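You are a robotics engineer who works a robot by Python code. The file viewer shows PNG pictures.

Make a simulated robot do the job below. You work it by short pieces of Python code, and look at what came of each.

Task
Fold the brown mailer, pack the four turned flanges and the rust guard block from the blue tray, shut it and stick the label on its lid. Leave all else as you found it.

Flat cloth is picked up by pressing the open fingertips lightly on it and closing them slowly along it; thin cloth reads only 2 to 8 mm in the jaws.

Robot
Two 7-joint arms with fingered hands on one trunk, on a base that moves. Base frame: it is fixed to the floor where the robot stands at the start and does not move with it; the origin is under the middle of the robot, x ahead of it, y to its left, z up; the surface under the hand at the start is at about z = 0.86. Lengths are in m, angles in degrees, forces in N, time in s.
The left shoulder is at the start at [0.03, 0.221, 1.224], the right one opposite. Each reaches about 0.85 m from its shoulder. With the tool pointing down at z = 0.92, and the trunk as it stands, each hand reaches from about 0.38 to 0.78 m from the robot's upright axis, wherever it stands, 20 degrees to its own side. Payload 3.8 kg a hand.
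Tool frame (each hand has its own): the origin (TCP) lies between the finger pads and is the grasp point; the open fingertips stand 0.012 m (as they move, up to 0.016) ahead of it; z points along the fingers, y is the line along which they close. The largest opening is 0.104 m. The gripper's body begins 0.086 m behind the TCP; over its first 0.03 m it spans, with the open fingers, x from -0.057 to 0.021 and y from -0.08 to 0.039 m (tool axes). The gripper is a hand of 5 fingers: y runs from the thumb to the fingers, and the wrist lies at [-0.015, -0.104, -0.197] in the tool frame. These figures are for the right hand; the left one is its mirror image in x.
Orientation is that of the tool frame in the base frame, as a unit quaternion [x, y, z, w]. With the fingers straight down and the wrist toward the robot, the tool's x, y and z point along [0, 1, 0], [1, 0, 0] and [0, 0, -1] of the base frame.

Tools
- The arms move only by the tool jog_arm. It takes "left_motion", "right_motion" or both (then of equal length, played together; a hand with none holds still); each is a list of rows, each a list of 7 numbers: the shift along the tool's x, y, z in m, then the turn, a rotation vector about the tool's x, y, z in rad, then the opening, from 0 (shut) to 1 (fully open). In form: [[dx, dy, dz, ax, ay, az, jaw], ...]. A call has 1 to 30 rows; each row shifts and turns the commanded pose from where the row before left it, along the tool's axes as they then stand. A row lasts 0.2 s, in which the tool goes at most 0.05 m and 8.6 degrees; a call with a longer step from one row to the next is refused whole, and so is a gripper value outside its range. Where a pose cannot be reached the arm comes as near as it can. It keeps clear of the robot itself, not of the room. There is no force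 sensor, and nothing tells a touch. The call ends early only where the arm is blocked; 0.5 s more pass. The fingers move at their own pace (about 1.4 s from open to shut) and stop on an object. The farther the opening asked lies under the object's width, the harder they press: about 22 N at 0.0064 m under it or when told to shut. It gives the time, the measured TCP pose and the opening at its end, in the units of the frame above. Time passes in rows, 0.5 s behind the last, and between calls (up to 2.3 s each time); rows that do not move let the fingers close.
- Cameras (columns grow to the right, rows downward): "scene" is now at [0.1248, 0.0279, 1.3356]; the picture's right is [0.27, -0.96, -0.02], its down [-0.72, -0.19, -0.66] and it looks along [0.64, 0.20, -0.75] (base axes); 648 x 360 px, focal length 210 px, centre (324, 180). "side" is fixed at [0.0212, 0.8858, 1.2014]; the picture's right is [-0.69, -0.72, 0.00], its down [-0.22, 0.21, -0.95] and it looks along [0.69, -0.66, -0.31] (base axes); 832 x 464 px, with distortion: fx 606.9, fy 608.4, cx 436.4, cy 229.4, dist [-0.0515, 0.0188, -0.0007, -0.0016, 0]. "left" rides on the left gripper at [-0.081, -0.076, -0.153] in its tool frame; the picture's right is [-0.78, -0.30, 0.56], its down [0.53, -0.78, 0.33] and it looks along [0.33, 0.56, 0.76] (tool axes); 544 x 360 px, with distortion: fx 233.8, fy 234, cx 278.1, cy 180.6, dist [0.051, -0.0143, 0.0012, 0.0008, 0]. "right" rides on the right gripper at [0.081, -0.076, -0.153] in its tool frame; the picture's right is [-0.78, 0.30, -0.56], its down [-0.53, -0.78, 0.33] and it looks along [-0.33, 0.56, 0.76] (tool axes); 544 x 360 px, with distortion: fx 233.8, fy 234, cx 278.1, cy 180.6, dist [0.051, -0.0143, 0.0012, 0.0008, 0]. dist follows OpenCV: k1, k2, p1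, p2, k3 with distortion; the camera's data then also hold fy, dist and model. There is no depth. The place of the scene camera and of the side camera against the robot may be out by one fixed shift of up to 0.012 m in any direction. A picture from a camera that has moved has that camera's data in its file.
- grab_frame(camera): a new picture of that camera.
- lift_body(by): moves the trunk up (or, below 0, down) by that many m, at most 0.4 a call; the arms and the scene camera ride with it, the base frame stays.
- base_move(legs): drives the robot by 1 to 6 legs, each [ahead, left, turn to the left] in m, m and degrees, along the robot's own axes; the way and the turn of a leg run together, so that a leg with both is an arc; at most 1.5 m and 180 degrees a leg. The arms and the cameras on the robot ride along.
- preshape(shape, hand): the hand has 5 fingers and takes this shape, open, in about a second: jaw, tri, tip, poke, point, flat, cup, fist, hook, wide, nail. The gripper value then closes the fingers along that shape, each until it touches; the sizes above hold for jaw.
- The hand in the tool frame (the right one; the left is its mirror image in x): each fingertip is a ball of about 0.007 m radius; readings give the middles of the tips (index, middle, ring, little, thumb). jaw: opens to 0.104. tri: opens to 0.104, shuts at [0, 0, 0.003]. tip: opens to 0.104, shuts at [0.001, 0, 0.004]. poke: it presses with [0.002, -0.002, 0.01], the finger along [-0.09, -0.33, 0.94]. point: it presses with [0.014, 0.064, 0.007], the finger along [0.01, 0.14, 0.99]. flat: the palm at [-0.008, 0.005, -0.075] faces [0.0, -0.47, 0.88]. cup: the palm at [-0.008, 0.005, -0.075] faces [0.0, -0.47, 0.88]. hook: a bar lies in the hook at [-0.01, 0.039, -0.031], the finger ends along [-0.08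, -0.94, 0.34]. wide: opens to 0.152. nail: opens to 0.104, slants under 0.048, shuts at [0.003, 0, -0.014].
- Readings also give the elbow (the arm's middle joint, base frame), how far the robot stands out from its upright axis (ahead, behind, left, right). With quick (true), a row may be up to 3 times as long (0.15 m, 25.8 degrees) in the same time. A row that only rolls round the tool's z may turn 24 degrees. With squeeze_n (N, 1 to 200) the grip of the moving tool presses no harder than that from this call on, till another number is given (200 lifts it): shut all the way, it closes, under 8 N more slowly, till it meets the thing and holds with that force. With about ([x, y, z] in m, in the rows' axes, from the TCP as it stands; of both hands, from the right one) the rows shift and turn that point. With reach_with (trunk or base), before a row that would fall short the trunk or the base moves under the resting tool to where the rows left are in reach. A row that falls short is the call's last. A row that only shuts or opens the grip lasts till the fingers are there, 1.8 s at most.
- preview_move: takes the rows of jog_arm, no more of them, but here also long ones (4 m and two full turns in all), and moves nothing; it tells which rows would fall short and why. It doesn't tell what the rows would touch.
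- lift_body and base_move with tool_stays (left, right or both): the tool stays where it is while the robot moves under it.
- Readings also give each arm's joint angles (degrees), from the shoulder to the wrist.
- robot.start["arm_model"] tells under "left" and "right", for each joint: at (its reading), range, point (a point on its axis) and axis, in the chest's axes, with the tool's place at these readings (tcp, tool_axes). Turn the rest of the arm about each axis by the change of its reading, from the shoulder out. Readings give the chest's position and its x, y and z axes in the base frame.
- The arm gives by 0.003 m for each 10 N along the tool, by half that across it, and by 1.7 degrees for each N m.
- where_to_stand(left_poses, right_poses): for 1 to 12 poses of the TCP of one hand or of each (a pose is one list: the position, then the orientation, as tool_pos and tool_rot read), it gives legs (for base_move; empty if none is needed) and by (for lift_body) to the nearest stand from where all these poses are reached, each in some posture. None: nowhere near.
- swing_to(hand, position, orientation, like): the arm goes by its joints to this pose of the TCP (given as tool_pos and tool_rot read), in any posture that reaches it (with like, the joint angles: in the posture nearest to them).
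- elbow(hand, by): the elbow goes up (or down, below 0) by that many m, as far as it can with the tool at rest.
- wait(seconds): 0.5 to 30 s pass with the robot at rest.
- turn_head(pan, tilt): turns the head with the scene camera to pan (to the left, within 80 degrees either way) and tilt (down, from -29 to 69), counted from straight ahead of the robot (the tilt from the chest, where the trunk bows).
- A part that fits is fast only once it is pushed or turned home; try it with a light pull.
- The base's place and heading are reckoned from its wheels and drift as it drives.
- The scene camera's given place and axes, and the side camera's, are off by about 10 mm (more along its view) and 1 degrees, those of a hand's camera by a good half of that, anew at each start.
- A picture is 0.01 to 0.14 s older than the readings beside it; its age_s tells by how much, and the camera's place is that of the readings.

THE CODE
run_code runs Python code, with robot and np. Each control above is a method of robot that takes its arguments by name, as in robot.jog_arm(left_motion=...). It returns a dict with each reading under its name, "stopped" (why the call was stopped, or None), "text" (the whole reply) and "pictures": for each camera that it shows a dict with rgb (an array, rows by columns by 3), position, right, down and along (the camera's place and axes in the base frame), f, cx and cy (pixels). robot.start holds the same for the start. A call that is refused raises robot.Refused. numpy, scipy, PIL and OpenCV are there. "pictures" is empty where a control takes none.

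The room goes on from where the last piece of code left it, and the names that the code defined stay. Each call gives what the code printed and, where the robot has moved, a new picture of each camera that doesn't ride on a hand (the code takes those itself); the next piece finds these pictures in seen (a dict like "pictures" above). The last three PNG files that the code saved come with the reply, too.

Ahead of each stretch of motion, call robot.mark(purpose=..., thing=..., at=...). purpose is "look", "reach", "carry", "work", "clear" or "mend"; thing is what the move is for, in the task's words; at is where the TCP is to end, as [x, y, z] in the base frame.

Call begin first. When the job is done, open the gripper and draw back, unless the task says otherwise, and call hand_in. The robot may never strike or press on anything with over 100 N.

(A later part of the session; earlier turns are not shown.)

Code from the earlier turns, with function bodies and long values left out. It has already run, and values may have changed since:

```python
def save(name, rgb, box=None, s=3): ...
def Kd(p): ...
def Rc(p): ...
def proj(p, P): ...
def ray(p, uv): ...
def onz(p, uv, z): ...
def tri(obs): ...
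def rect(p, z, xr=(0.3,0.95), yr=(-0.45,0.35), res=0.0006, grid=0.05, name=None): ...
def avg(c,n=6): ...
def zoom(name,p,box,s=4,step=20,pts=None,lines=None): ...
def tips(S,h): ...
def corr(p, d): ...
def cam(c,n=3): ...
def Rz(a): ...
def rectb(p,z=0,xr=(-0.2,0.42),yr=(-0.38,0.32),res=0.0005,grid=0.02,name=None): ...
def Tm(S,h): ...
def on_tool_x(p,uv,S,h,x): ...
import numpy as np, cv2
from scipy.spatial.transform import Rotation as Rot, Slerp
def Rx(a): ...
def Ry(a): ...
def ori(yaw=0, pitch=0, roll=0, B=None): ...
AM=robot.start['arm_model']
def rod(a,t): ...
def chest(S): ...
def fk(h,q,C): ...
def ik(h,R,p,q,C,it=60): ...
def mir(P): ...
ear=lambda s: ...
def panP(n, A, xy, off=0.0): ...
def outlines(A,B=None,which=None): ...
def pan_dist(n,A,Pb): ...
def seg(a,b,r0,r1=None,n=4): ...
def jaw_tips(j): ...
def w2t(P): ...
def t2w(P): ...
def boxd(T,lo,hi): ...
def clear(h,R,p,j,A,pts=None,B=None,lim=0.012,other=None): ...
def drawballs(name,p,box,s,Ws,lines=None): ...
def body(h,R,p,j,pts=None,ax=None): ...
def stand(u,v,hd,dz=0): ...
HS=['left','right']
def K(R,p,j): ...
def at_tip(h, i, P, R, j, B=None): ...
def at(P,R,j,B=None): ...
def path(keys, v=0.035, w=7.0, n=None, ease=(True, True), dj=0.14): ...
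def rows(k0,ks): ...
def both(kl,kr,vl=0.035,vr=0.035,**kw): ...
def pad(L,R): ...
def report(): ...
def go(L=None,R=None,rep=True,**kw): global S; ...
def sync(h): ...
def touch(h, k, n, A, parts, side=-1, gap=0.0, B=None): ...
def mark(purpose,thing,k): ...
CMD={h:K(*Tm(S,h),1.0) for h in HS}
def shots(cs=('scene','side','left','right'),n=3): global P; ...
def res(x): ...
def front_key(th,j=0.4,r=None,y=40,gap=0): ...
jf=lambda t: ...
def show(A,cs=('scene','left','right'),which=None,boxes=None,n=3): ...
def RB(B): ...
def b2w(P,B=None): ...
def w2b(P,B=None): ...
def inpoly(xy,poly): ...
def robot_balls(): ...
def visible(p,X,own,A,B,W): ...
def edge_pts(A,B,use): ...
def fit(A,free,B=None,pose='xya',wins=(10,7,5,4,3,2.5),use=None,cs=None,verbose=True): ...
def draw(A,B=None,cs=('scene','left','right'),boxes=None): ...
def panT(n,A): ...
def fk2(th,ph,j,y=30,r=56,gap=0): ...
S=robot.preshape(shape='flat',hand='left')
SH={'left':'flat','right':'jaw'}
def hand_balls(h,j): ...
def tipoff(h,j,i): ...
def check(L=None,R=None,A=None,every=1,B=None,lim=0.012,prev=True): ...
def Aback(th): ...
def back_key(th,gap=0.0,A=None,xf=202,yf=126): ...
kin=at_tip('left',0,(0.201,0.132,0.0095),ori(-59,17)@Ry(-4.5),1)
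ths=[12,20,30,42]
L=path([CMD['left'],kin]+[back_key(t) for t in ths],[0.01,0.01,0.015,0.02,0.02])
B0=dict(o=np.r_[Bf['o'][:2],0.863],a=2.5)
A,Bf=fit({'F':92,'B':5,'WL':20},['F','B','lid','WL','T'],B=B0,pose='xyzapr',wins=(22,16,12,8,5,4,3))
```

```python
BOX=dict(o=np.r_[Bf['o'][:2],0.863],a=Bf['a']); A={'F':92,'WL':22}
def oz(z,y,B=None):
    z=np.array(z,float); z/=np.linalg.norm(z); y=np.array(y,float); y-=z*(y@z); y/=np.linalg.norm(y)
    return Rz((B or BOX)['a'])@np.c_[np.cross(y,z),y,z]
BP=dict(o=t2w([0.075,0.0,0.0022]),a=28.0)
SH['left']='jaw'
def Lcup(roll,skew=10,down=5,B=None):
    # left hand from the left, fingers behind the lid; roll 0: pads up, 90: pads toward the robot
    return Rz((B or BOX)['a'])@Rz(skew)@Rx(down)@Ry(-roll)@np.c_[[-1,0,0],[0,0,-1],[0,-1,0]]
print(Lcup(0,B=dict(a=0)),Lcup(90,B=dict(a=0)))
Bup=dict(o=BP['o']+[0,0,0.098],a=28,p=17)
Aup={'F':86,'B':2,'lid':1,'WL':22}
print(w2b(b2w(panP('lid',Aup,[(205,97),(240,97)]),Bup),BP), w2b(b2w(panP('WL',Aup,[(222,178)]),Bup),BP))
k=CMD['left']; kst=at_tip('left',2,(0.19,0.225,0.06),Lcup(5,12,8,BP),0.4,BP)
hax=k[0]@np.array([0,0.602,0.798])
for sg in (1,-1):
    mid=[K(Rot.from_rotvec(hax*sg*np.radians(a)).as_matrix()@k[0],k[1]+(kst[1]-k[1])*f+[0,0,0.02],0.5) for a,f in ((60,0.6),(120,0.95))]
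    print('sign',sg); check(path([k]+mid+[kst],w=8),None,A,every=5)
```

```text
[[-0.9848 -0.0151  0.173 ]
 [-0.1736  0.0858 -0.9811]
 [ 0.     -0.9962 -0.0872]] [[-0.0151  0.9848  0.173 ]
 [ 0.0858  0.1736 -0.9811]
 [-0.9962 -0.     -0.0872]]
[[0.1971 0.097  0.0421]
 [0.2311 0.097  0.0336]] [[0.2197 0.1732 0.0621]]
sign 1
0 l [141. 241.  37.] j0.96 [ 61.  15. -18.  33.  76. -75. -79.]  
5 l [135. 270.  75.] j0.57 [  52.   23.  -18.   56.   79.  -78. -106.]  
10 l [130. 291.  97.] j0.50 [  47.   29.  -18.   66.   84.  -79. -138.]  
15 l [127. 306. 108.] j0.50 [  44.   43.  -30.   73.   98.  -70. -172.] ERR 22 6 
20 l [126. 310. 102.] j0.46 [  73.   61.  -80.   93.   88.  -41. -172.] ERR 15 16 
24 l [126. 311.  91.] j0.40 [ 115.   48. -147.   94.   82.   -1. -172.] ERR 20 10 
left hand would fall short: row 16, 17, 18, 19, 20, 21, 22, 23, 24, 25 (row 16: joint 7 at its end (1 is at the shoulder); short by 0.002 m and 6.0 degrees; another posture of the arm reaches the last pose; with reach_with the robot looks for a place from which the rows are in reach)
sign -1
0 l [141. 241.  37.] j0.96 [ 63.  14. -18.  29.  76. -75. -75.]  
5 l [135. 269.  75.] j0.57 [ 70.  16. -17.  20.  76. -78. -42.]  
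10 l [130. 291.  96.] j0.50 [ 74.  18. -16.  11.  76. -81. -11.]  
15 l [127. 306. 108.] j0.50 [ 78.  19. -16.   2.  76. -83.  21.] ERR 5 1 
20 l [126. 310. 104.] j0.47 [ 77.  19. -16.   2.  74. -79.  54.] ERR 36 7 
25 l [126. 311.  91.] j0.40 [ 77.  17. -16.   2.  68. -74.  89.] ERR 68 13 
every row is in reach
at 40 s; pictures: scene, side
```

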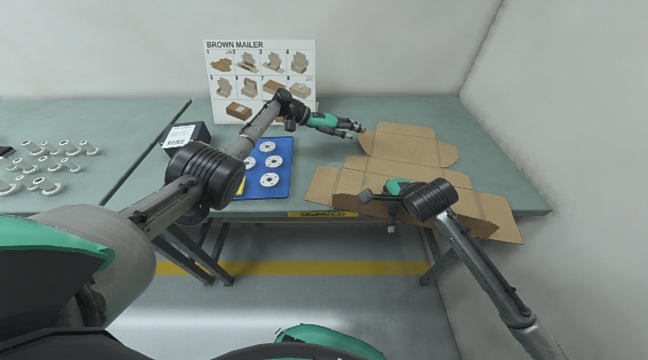

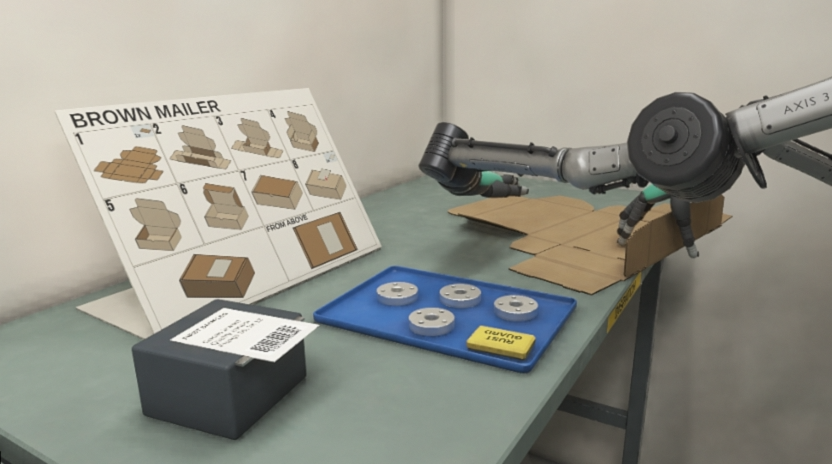

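```python
for h in HS: AM[h]['lim'][3,0]=16
WR={'left':np.array([0.015,-0.104,-0.197]),'right':np.array([-0.015,-0.104,-0.197])}
def wrist(h,k): return k[1]+k[0]@WR[h]
def by_wrist(h,R,w,j): return K(R,w-R@WR[h],j)
k=CMD['left']; w0,w1=wrist('left',k),wrist('left',kst); print(w2t(w0),w2t(w1))
Rm=Rot.from_rotvec(-hax*np.radians(175)).as_matrix()@k[0]; dR=Rot.from_matrix(kst[0]@Rm.T).as_rotvec(); print(np.degrees(np.linalg.norm(dR)))
mid=[by_wrist('left',Rot.from_rotvec(dR*f).as_matrix()@Rot.from_rotvec(-hax*np.radians(175*f)).as_matrix()@k[0],w0+(w1-w0)*g+[0,0,dz],0.4+0.6*(1-g)) for f,g,dz in ((0.15,0.4,0.015),(0.4,0.85,0.02),(0.7,1.0,0.012))]
L=path([K(k[0],k[1],1)]+mid+[kst],w=8)
kp=at((-0.078,0.04,0.050),ori(7,0),0.1)
k=CMD['right']; print(w2b(k[1]))
R=path([k,K(k[0],k[1]+[0,0,0.025]+b2w([-0.006,0,0])-BOX['o'],0.9),K(kp[0],kp[1],0.35),kp],0.012,dj=0.12); R+=[K(kp[0],kp[1],0)]*2
check(L,R,A,every=3)
def Aback(th): return {'F':92,'B':th,'lid':17*min(1,th/38),'WL':22}
def back_key(th,gap=0.0,A=None,xf=207,yf=95,B=None):
    A=A or Aback(th); B=B or BOX; ang=th+A['lid']; roll=np.interp(ang,[15,60,100,140],[12,52,82,100]); sk=np.interp(ang,[15,60,140],[10,6,-5]); dn=np.interp(ang,[15,90,140],[3,5,12])
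    k=at_tip('left',2,panP('lid',A,(xf,yf),-0.008),Lcup(roll,sk,dn,B),0.35,B)
    return touch('left',k,'lid',A,['index','middle','ring'],gap=gap,B=B)
_c=dict(CMD); CMD['right']=at_tip('right',1,(0.009,0.02,0.007-0.0062),ori(0,0,B=BP),1.0,BP); CMD['left']=kst
ths=[14,25,40,55,70,85,100,110,120]; _S=S; S=dict(S); S['left_joint angles']=[50,25,-18,60,78,-70,100]
check([back_key(t,B=BP) for t in ths],None,[Aback(t) for t in ths],B=BP,prev=False); S=_S; CMD.update(_c)
```

```text
[0.2413 0.3506 0.1918] [0.143  0.4212 0.2217]
22.03023798120329
[-0.0573  0.0464  0.0045]
0 l [134. 240.  38.] j0.97 [ 59.  15. -18.  36.  76. -75. -71.]  
0 r [-58.  46.  10.] j0.99 [ 24.  21. -41. 113.  10. -82.  35.]  table/middle_tip 2, base/middle_tip -0, F/thumb 6
3 l [ 96. 250.  63.] j0.77 [ 48.  22. -16.  59.  75. -77. -38.]  
3 r [-66.  46.  35.] j0.83 [ 25.  22. -41. 117.  11. -87.  36.]  
6 l [ 71. 256.  84.] j0.61 [ 42.  26. -14.  71.  74. -77.  -9.]  
6 r [-77.  41.  49.] j0.47 [ 25.  22. -41. 121.  10. -90.  38.]  
9 l [ 57. 261.  97.] j0.49 [ 37.  28. -11.  79.  72. -78.  18.]  
9 r [-78.  40.  50.] j0.15 [ 25.  23. -41. 121.  10. -91.  39.]  F/index_tip 6
12 l [ 63. 266. 103.] j0.44 [ 35.  29.  -9.  81.  70. -77.  41.]  
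12 r [-78.  40.  50.] j0.00 [ 26.  23. -41. 121.  10. -91.  40.]  F/index_tip -2
15 l [ 77. 271. 107.] j0.40 [ 33.  28.  -8.  82.  66. -77.  66.]  
15 r [-78.  40.  50.] j0.00 [ 26.  23. -42. 121.  10. -91.  40.]  F/index_tip -2
18 l [ 91. 281. 106.] j0.40 [ 32.  27.  -6.  84.  63. -77.  88.]  
18 r [-78.  40.  50.] j0.00 [ 26.  24. -42. 121.  11. -91.  40.]  F/index_tip -2
21 l [110. 296.  99.] j0.40 [ 31.  25.  -4.  83.  59. -77. 111.]  
21 r [-78.  40.  50.] j0.00 [ 27.  24. -43. 121.  11. -90.  41.]  F/index_tip -2
24 l [126. 311.  91.] j0.40 [ 32.  23.  -2.  82.  55. -77. 128.]  
24 r [-78.  40.  50.] j0.00 [ 27.  25. -43. 121.  12. -90.  41.]  F/index_tip -2
every row is in reach
0 l [223.  96.  61.] j0.35 [ 43.  19. -26.  65.  57. -50. 124.]  table/little 10, lid/little_tip -2, WL/little_tip -1
1 l [205.  94.  91.] j0.35 [ 39.  23. -28.  78.  47. -46. 126.]  lid/little_tip -3, WL/little_tip -2
2 l [171.  92. 124.] j0.35 [ 33.  26. -30.  91.  32. -41. 127.]  lid/little_tip -4, WL/little_tip -3
3 l [137.  91. 144.] j0.35 [ 28.  27. -30. 100.  22. -38. 126.]  lid/little_tip -4, WL/little_tip -4
4 l [100.  91. 155.] j0.35 [ 22.  28. -30. 107.  12. -34. 123.]  lid/little_tip -4, WL/little_tip -4
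5 l [ 60.  91. 157.] j0.35 [ 17.  28. -31. 112.   3. -29. 120.]  lid/little_tip -4, WL/little_tip -4
6 l [ 24.  92. 150.] j0.35 [ 12.  29. -32. 116.  -3. -26. 116.]  lid/little_tip -5, WL/thumb -13
7 l [  0.  92. 141.] j0.35 [  9.  29. -32. 118.  -7. -23. 114.]  lid/little_tip -5, WL/thumb -10
8 l [-21.  93. 128.] j0.35 [  5.  29. -33. 118. -11. -19. 112.]  lid/little_tip -6, WL/thumb -9, OTHER/thumb_tip 38
8 r [-50.  31.   5.] j1.00   table/middle_tip -4, base/middle_tip -6, F/thumb -3, lid/wrist 8, T/wrist6 -15, OTHER/palm 38
at 40 s; pictures: scene, side
```

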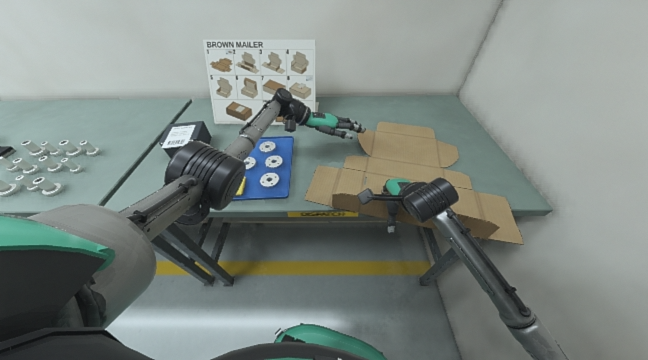

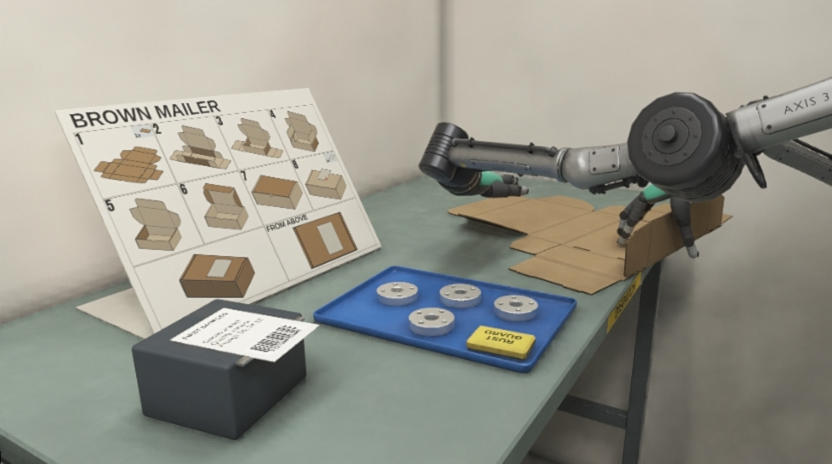

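```python
mark('mend','brown mailer: lid and front wall',kst)
S=robot.preshape(shape='jaw',hand='left'); CMD['left']=K(CMD['left'][0],CMD['left'][1],1.0)
go(L,R)
shots(); A,Bf=fit(A,['F','WL','B'],pose='xya',wins=(12,8,5,4,3)); draw(A,Bf,cs=('scene','left','side')); print(S['left_fingertips'],S['right_fingertips'])
```

```text
left box [124.  308.2  92. ] off cmd (box axes, mm) [-1.8 -2.4  1.2] 0.3 deg w 0.0433 [31.3, 18.0, 2.6, 82.9, 49.5, -80.6, 125.9] elbow [-0.17  0.47  0.13]
right box [-77.2  39.   51.6] off cmd (box axes, mm) [ 0.8 -1.   1.6] 0.1 deg w 0.0 [24.9, 22.1, -40.1, 121.4, 9.6, -91.3, 38.3] elbow [-0.37 -0.12  0.11]
t 46.0 stopped None chest [-0.0097, -0.0007, 1.2256] [0.0024, -0.0018, -0.0]
fit table [40.  -1.4  2.2] a 1.4 p 0.0 r 0.0 F=92.3(0.3) WL=24.9(0.3) B=-0.1(0.0) n [445, 226, 421, 434] med 0.59
[[-0.0064, 0.0288, 0.0039], [0.011, 0.0276, 0.0033], [0.027, 0.0292, 0.0003], [0.043, 0.032, -0.0129], [-0.0005, -0.0284, 0.0029]] [[0.0112, 0.0061, 0.0037], [-0.0104, 0.004, 0.001], [-0.0265, 0.002, 0.0003], [-0.0424, 0.0037, -0.0128], [0.0035, -0.0066, 0.0035]]
at 46 s; pictures: scene, side, a.png, b.png, c.png
```

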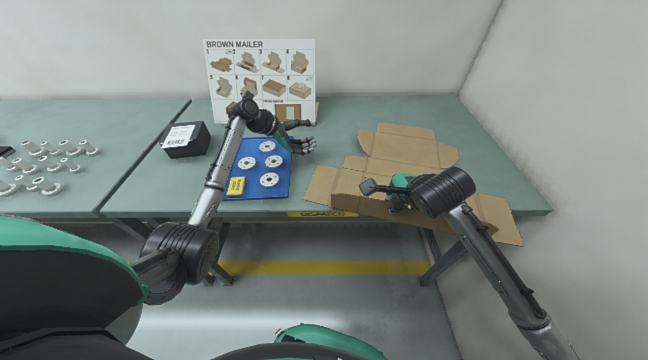

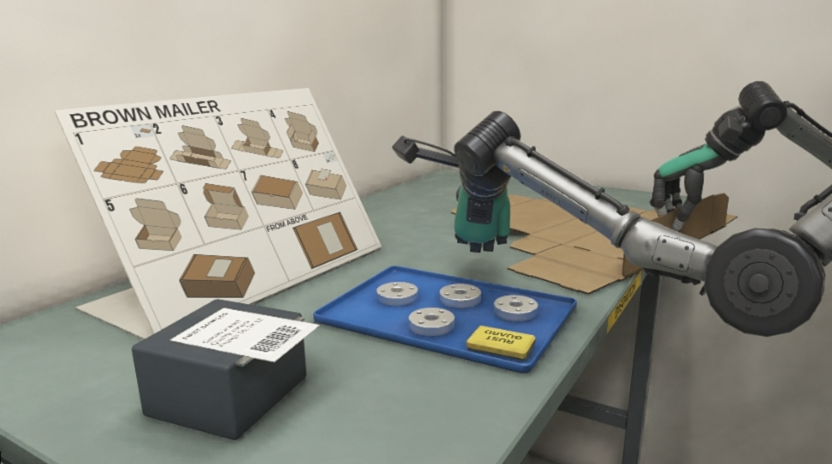

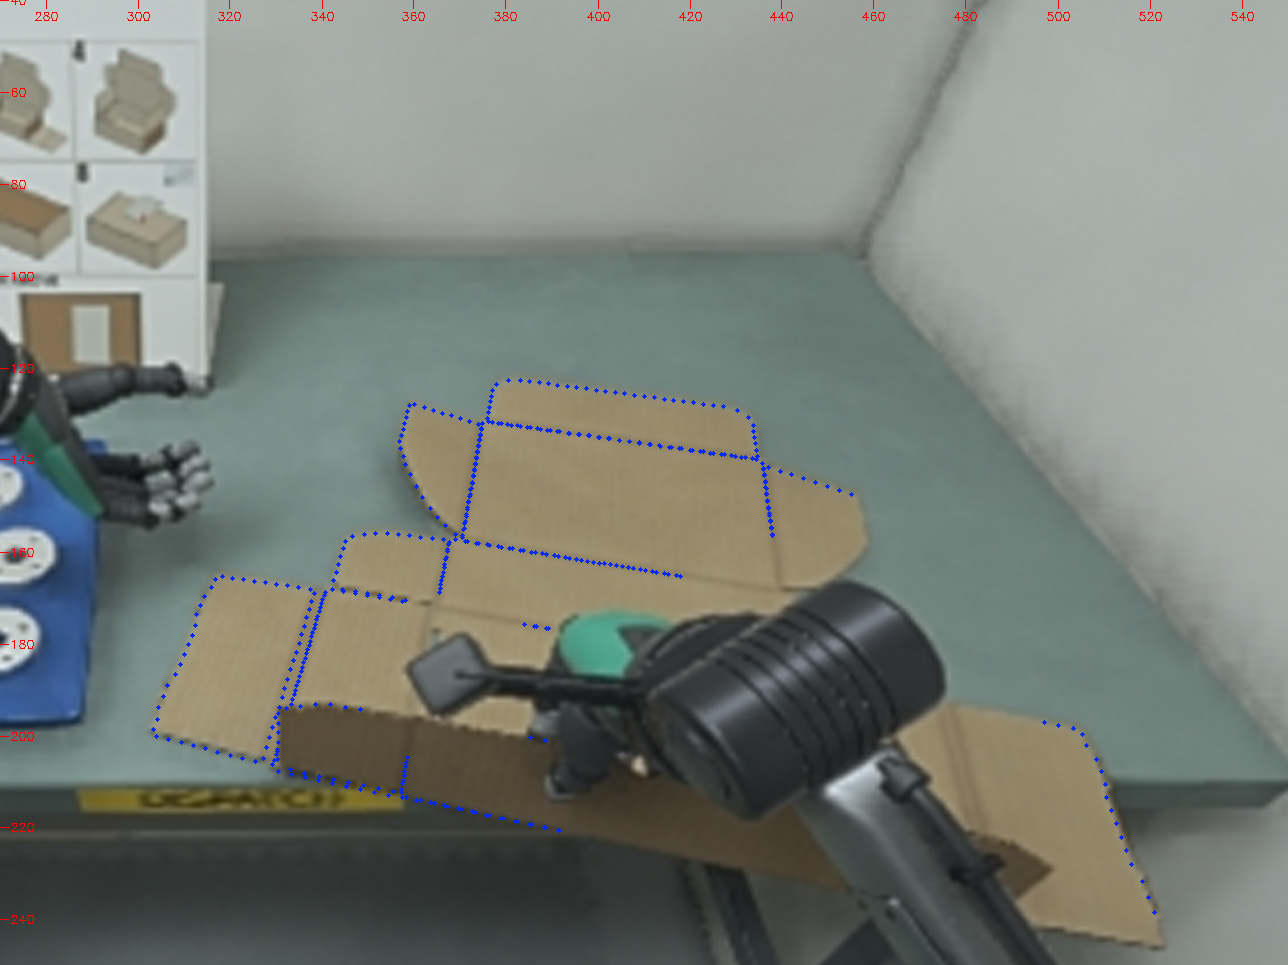

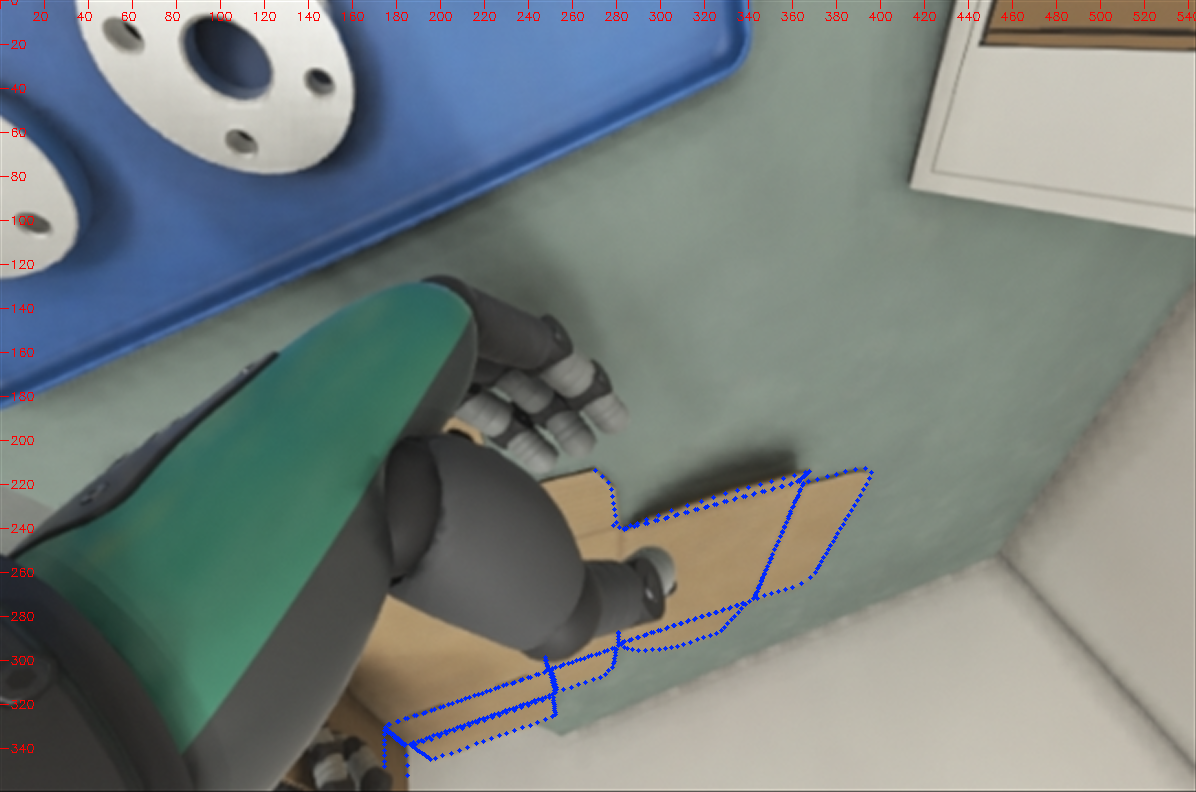

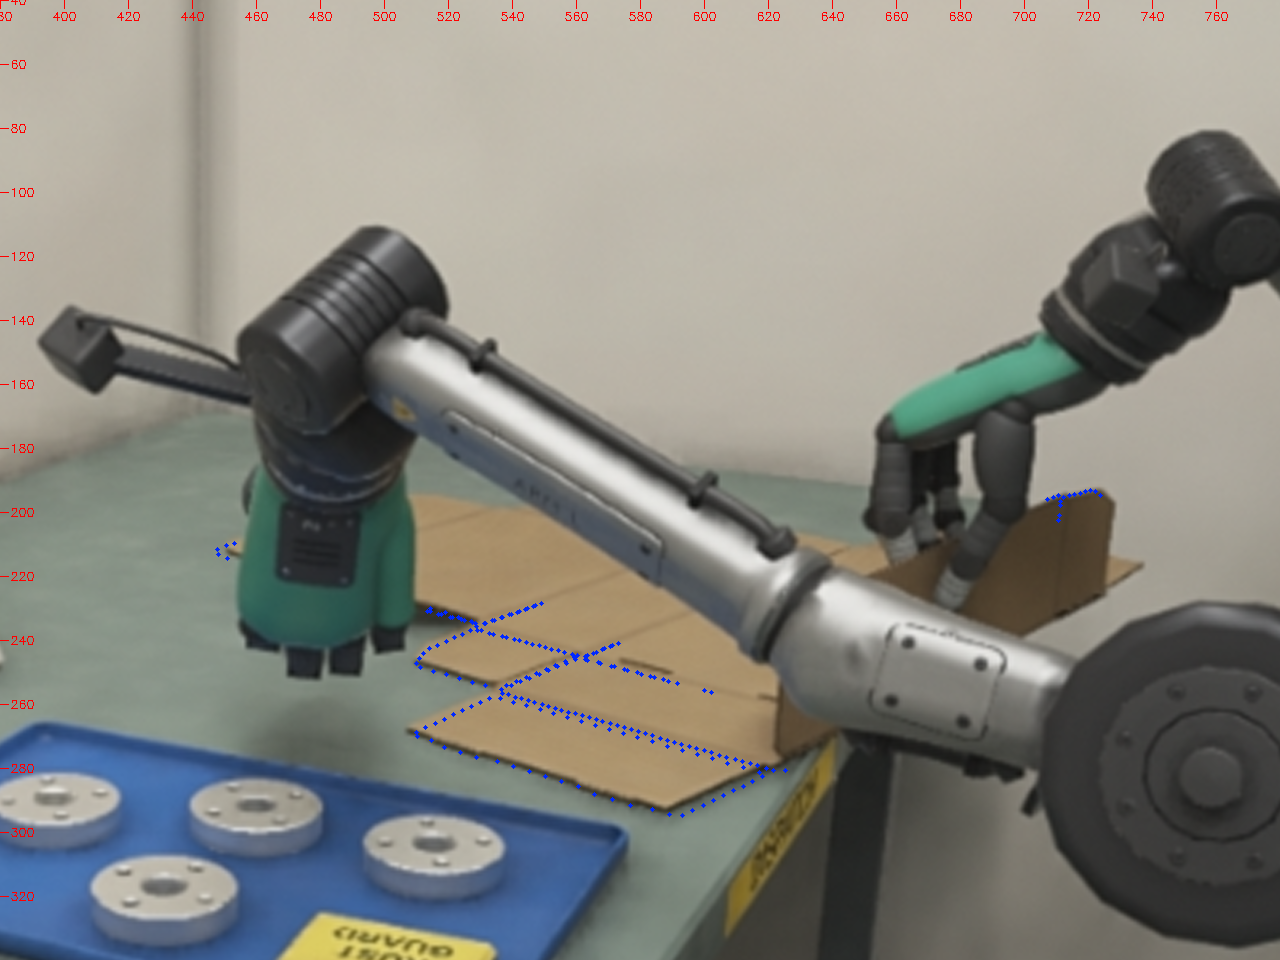

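```python
BOX=dict(o=np.r_[Bf['o'][:2],0.863],a=Bf['a'])
gripP=w2b(CMD['right'][1]); print(gripP)
BP=dict(o=t2w([0.079,0.0,0.0022]),a=27.0)
kup=at(gripP+[0.018,0,0.115],ori(10,-3,B=BP),0,BP)
k=CMD['right']
km=K(Slerp([0,1],Rot.from_matrix([k[0],kup[0]]))(0.3).as_matrix(),k[1]*0.55+kup[1]*0.45+[0,0,0.012],0)
R=path([k,km,kup],0.018,w=3.5)
Bup=dict(o=BP['o']+[0,0,0.095],a=27,p=16.5); Aup={'F':86,'B':2,'lid':1,'WL':24}
check(None,R,None,every=3); print(clear('left',*CMD['left'],Aup,B=Bup,lim=0.04))
mark('mend','brown mailer: tilt and turn the blank',kup); go(None,R)
shots(); A,Bup=fit(Aup,['F','B','lid','WL','OL'],B=Bup,pose='xyzapr',wins=(26,20,16,12,8,5,4,3)); draw(A,Bup,cs=('scene','left','side'))
print(w2b(b2w(panP('lid',A,[(190,111),(207,95),(240,95)]),Bup),BP)*1000, w2b(b2w(panP('WL',A,[(200,167),(222,178),(280,178)]),Bup),BP)*1000)
```

```text
[-0.0767  0.0362  0.05  ]
0 r [-74.  35.  59.] j0.00 [ 26.  22. -40. 121.  11. -92.  37.]  
3 r [-59.  29. 107.] j0.00 [ 34.  22. -36. 121.  21. -96.  31.]  
6 r [-45.  24. 141.] j0.00 [ 41.  24. -34. 118.  33. -96.  23.]  
9 r [-33.  19. 163.] j0.00 [ 47.  26. -34. 113.  44. -95.  14.]  
10 r [-31.  19. 165.] j0.00 [ 48.  26. -34. 112.  46. -94.  12.]  
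every row is in reach

left box [122.9 305.9  91.8] off cmd (box axes, mm) [-2.  -2.6  1. ] 0.2 deg w 0.0433 [31.3, 18.0, 2.6, 83.0, 49.5, -80.7, 126.0] elbow [-0.17  0.47  0.13]
right box [-29.8  16.  166.2] off cmd (box axes, mm) [ 1.4 -2.5  1.2] 0.2 deg w 0.0 [43.9, 20.7, -28.4, 111.6, 41.5, -98.3, 7.7] elbow [-0.3  -0.14  0.17]
t 48.7 stopped None chest [-0.0094, -0.0006, 1.2256] [0.0024, -0.0018, -0.0]
fit table [89.2  0.5 95. ] a 30.1 p 18.2 r 0.1 F=79.0(0.3) B=5.4(0.3) lid=-0.2(0.3) WL=23.2(0.3) OL=0.7(0.1) n [583, 288, 437, 463] med 0.50
[[186.9089 119.1385  42.5886]
 [204.2937 104.0402  38.7404]
 [236.4068 105.7475  31.3352]] [[198.8363 171.3027  61.7756]
 [220.6855 182.5782  61.0862]
 [277.1267 185.5788  48.071 ]]
at 49 s; pictures: scene, side, a.png, b.png, c.png
```

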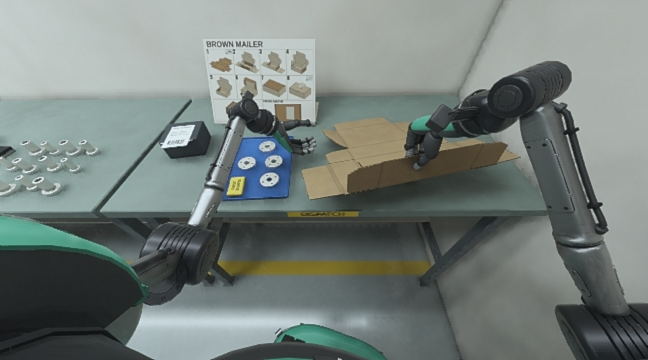

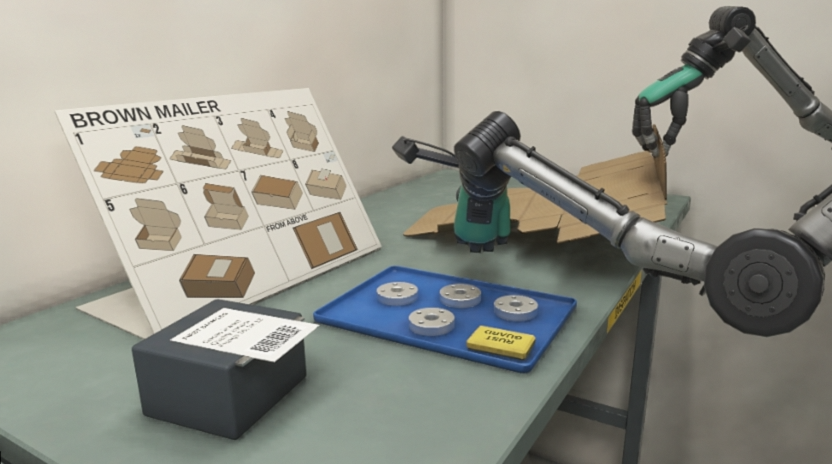

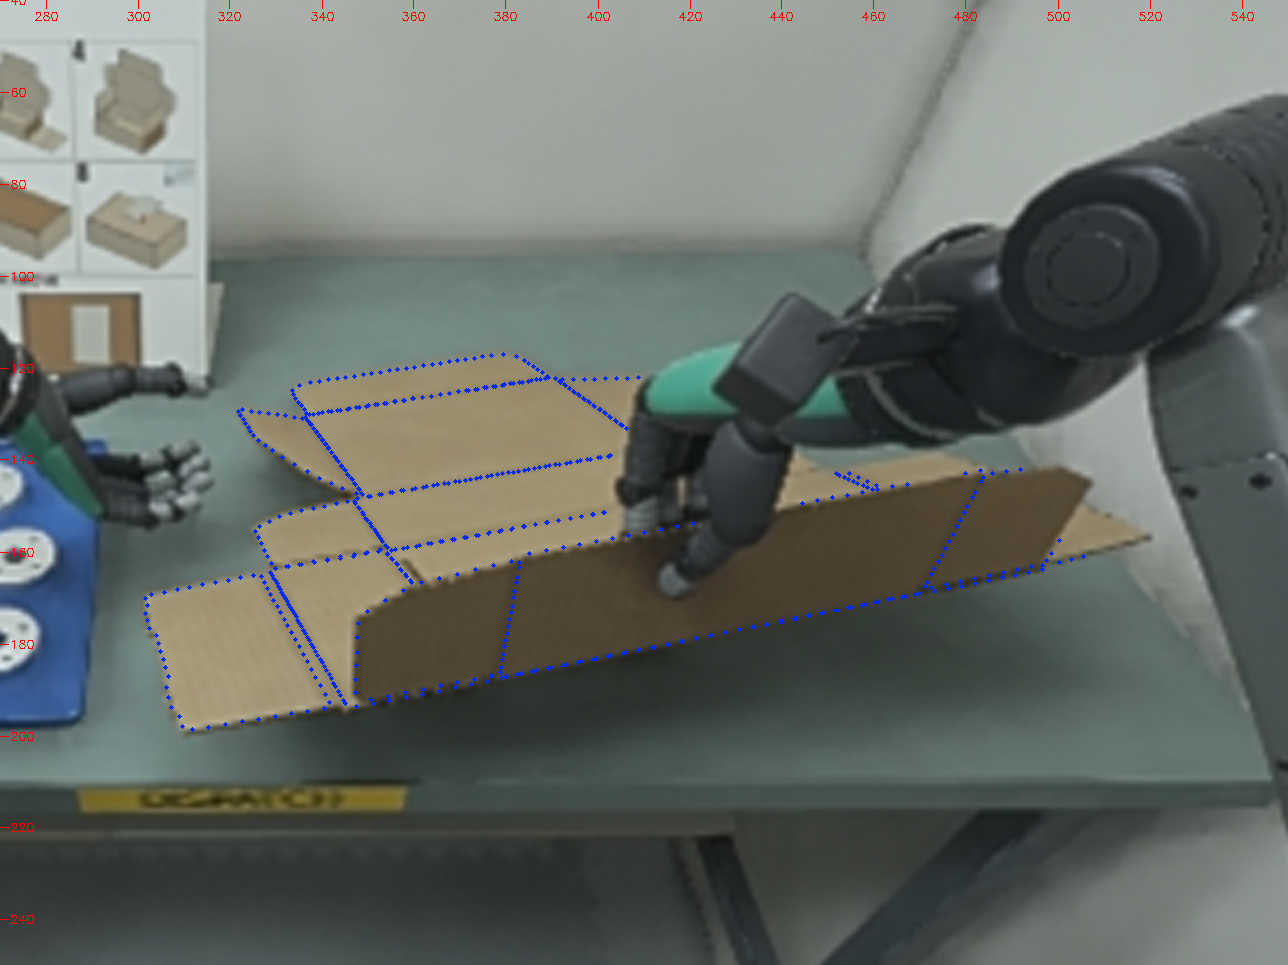

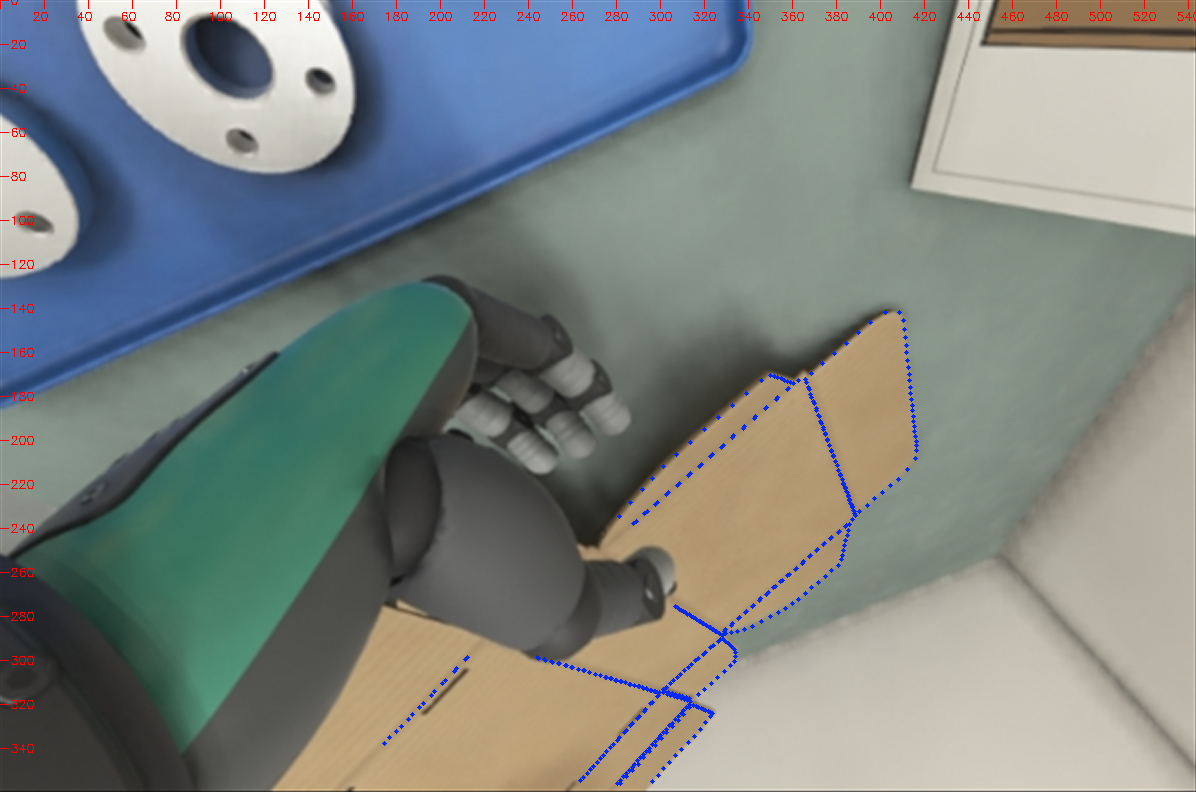

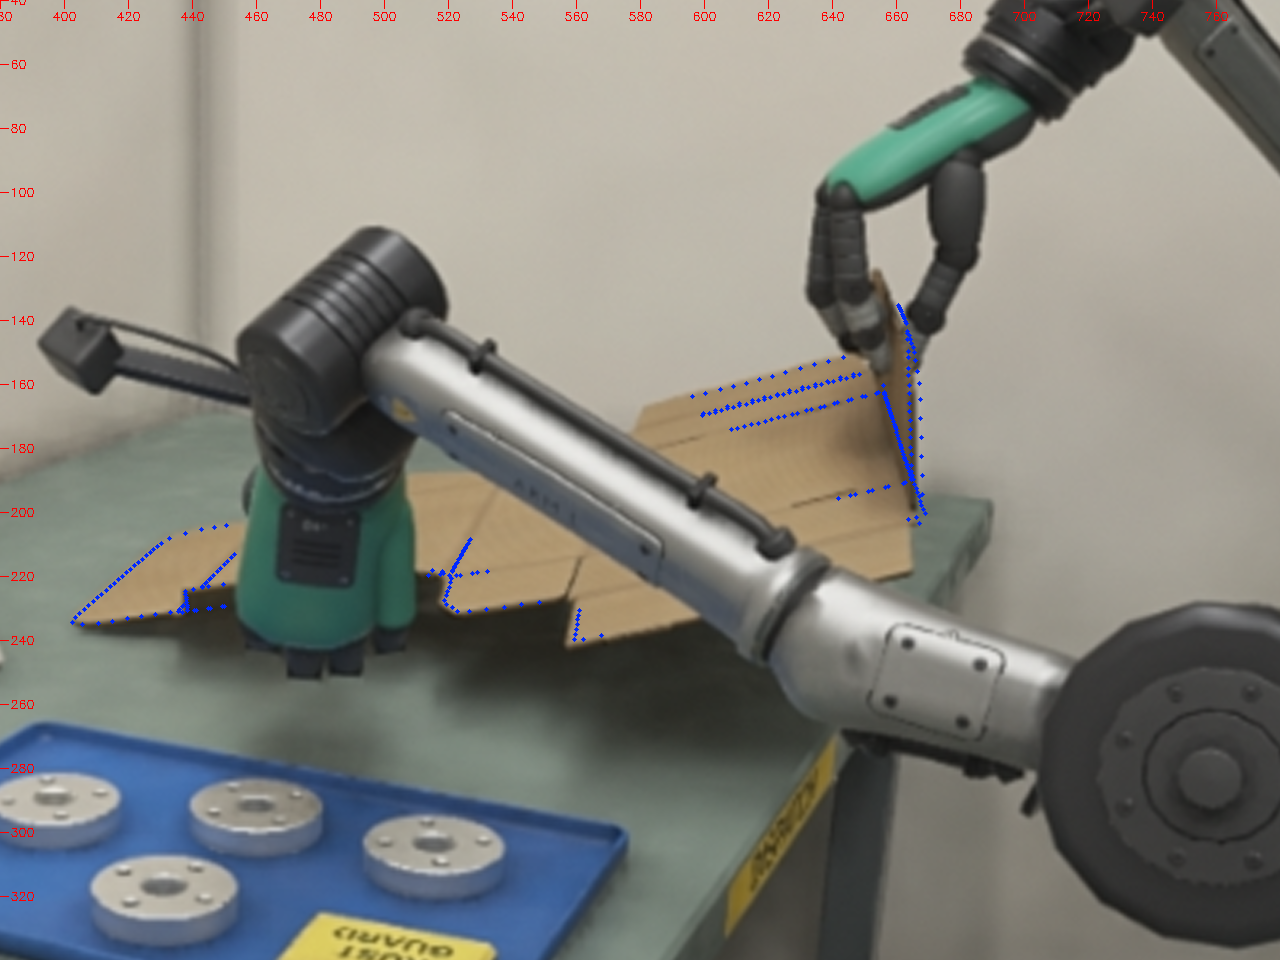

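```python
Aup=dict(A)
q=b2w(panP('lid',Aup,(207,95)),Bup)
BP=dict(o=np.zeros(3),a=30.0); o=q-b2w((0.2055,0.095,0),BP); BP['o']=np.r_[o[:2],0.863]; print(w2t(BP['o']))
Rin=Lcup(0,6,9,BP)
k1=at_tip('left',2,(0.202,0.195,0.036),Lcup(1,8,9,BP),0.4,BP)
k2=at_tip('left',2,(0.205,0.14,0.025),Rin,0.4,BP)
k3=at_tip('left',2,(0.206,0.094,0.019),Rin,0.4,BP)
L=path([CMD['left'],k1,k2,k3],[0.02,0.018,0.014])
check(L,None,Aup,B=Bup,lim=0.016)
print(w2b(k3[1]+np.array([tipoff('left',0.4,i) for i in range(5)])@k3[0].T,BP)*1000)
```

```text
[ 0.0833 -0.0008  0.0022]
0 l [205. 216.  57.] j0.40 [ 33.  18.   2.  79.  50. -80. 125.]  
1 l [215. 204.  48.] j0.40 [ 36.  17.   1.  73.  50. -80. 124.]  
2 l [222. 190.  42.] j0.40 [ 39.  16.  -0.  68.  50. -79. 122.]  
3 l [226. 173.  38.] j0.40 [ 42.  14.  -2.  63.  49. -78. 121.]  
4 l [227. 154.  35.] j0.40 [ 44.  13.  -3.  59.  49. -76. 121.]  WL/index_tip 12
5 l [228. 137.  33.] j0.40 [ 46.  11.  -4.  56.  48. -74. 120.]  WL/index_tip 8
6 l [229. 123.  31.] j0.40 [ 48.  10.  -5.  53.  47. -73. 120.]  table/ring 14, lid/index_tip 7, WL/index_tip 4
7 l [230. 109.  29.] j0.40 [ 50.   8.  -5.  49.  47. -71. 120.]  table/ring 12, lid/index_tip 1, WL/index_tip 1
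8 l [230.  98.  28.] j0.40 [ 52.   7.  -6.  46.  47. -70. 119.]  table/ring 11, lid/index_tip 2, WL/index 3
9 l [231.  92.  28.] j0.40 [ 53.   7.  -6.  45.  46. -69. 119.]  table/ring 11, lid/index_tip 3, WL/palm -2
every row is in reach
[[239.5877  93.9648  19.6533]
 [222.7271  91.7475  19.3807]
 [206.      94.      19.    ]
 [189.5542 106.9698  21.3152]
 [234.4413  85.529   75.1078]]
at 49 s; pictures: scene, side
```

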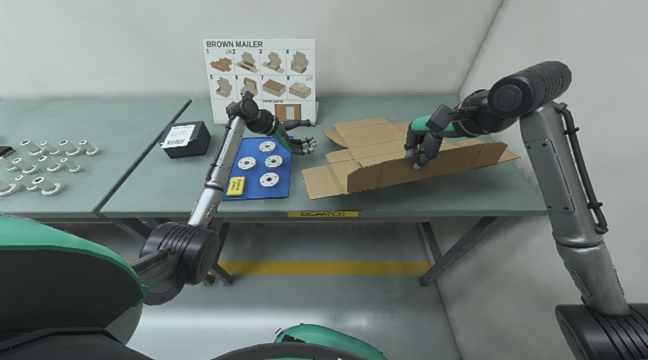

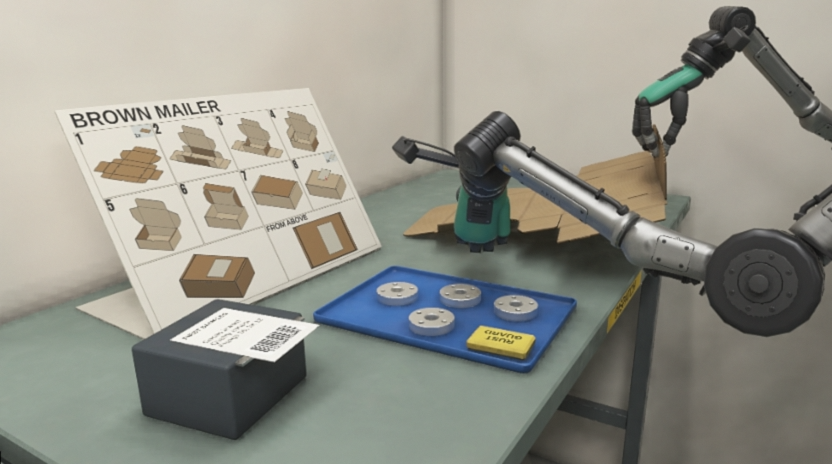

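```python
Rin=Lcup(0,10,6,BP)
k1=at_tip('left',2,(0.198,0.195,0.034),Lcup(1,10,8,BP),0.4,BP)
k2=at_tip('left',2,(0.201,0.14,0.02),Rin,0.4,BP)
k3=at_tip('left',2,(0.203,0.098,0.0165),Rin,0.4,BP)
L=path([CMD['left'],k1,k2,k3],[0.02,0.018,0.014])
check(L,None,Aup,B=Bup,lim=0.01,every=2); print(clear('left',*k3,{'B':9,'lid':4,'WL':24},B=BP))
mark('reach','brown mailer: under the lid',k3); go(L,None)
shots(); A,Bup=fit(Aup,['B','lid','WL'],B=Bup,pose='xyzapr',wins=(8,5,4,3))
print(w2b(tips(S,'left'),BP)*1000, w2b(b2w(panP('lid',A,[(207,95)]),Bup),BP)*1000)
if abs(Bup['a']-30)<1.5:
    kd=at(gripP+[-0.001,0,0.0],ori(7,0,B=BP),0,BP); k=CMD['right']
    R=path([k,K(ori(7,-1,B=BP),k[1]*0.5+kd[1]*0.5+b2w([-0.002,0,0],BP)-BP['o'],0),kd],[0.022,0.014])
    mark('work','brown mailer: set the base down',kd); go(None,R)
    shots(); B0=dict(BP); B0['o']=BP['o']+[0,0,0.005]; B0['p']=-3
    A,Bf=fit({'F':93,'B':3,'WL':24},['F','B','lid','WL'],B=B0,pose='xyzapr',wins=(16,12,8,5,4,3))
    draw(A,Bf,cs=('scene','right','left')); print(w2b(tips(S,'left'),Bf)*1000)
```

```text
0 l [204. 216.  57.] j0.40 [ 32.  18.   2.  80.  50. -80. 125.]  
2 l [219. 193.  38.] j0.40 [ 36.  15.   1.  72.  49. -77. 124.]  
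4 l [224. 159.  30.] j0.40 [ 39.  12.  -1.  65.  48. -73. 123.]  
6 l [226. 129.  26.] j0.40 [ 42.   9.  -2.  60.  47. -70. 123.]  table/ring 8
8 l [228. 105.  25.] j0.40 [ 46.   7.  -4.  55.  46. -68. 123.]  table/ring 6, lid/index_tip 6, WL/index_tip 7
9 l [228. 100.  25.] j0.40 [ 46.   7.  -4.  54.  46. -67. 123.]  table/ring 6, lid/index_tip 6, WL/index 7
every row is in reach
table/ring 6, lid/little_tip -8, WL/little_tip -6
left box [197.1 208.2  52.1] off cmd (box axes, mm) [ 0.6 -1.1  7. ] 0.6 deg w 0.0421 [47.6, 10.4, -11.3, 53.7, 51.1, -65.3, 126.3] elbow [-0.12  0.41  0.17]
right box [-32.4  17.1 166.6] off cmd (box axes, mm) [-1.2 -1.4  1.6] 0.3 deg w 0.0 [43.9, 20.7, -28.5, 111.7, 41.5, -98.2, 7.8] elbow [-0.3  -0.14  0.17]
t 51.2 stopped None chest [-0.0116, -0.0006, 1.2259] [0.0024, -0.0018, -0.0]
fit table [86.3 -1.7 94.1] a 27.2 p 18.5 r 0.3 B=7.2(0.2) lid=-1.8(0.2) WL=25.4(0.5) n [534, 192, 362, 398] med 0.54
[[237.0898  99.0323  23.0869]
 [220.146   95.429   24.814 ]
 [203.5681  96.8119  22.8745]
 [185.4913 107.2697  21.4808]
 [231.8557  92.5426  79.9916]] [[207.0399  83.3308  39.5347]]
at 51 s; pictures: scene, side
```

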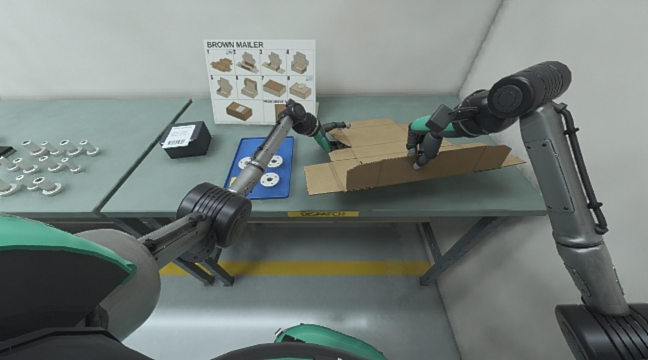

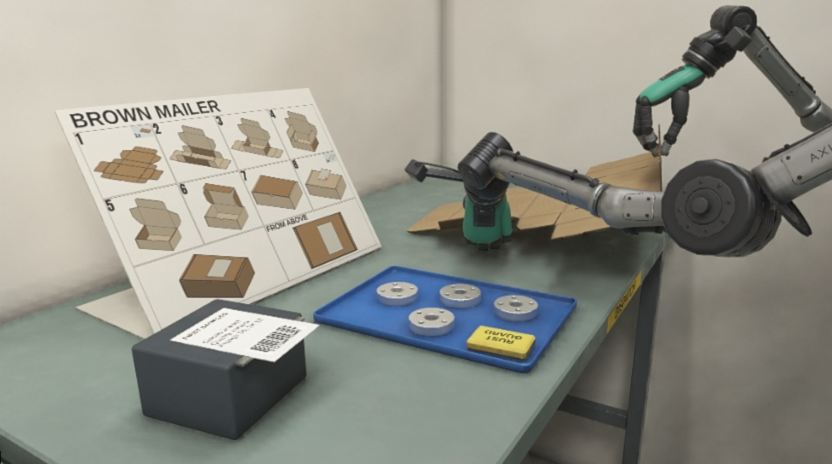

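```python
draw(A,Bup,cs=('scene','right','left'),boxes=dict(scene=((280,95,400,195),10),right=((100,0,400,200),4)))
print(S['left_fingertips']); print(w2b(tips(S,'left'),Bup)*1000)
Rm,pm=Tm(S,'left')
for n,xy in (('WL',[(181,153),(200,167),(222,178.5),(240,178.5),(280,178.5)]),('BL',[(137,195.5),(149,171)])): print(n,((b2w(panP(n,A,xy),Bup)-pm)@Rm*1000).round(0).tolist())
```

```text
[[-0.0064, 0.0288, 0.0039], [0.0109, 0.0269, 0.0043], [0.027, 0.0292, 0.0003], [0.043, 0.032, -0.0129], [-0.0005, -0.0284, 0.0029]]
[[239.1357 112.1251   6.6675]
 [222.7061 107.6691   3.0243]
 [207.5523 108.1906  -4.0884]
 [190.3814 117.7013 -11.3537]
 [216.4438 105.7002  59.1217]]
WL [[34.0, -6.0, -47.0], [12.0, -6.0, -55.0], [-12.0, -6.0, -60.0], [-29.0, -2.0, -56.0], [-67.0, 7.0, -46.0]]
BL [[70.0, 8.0, -102.0], [64.0, 7.0, -75.0]]
at 51 s; pictures: a.png, b.png, c.png
```

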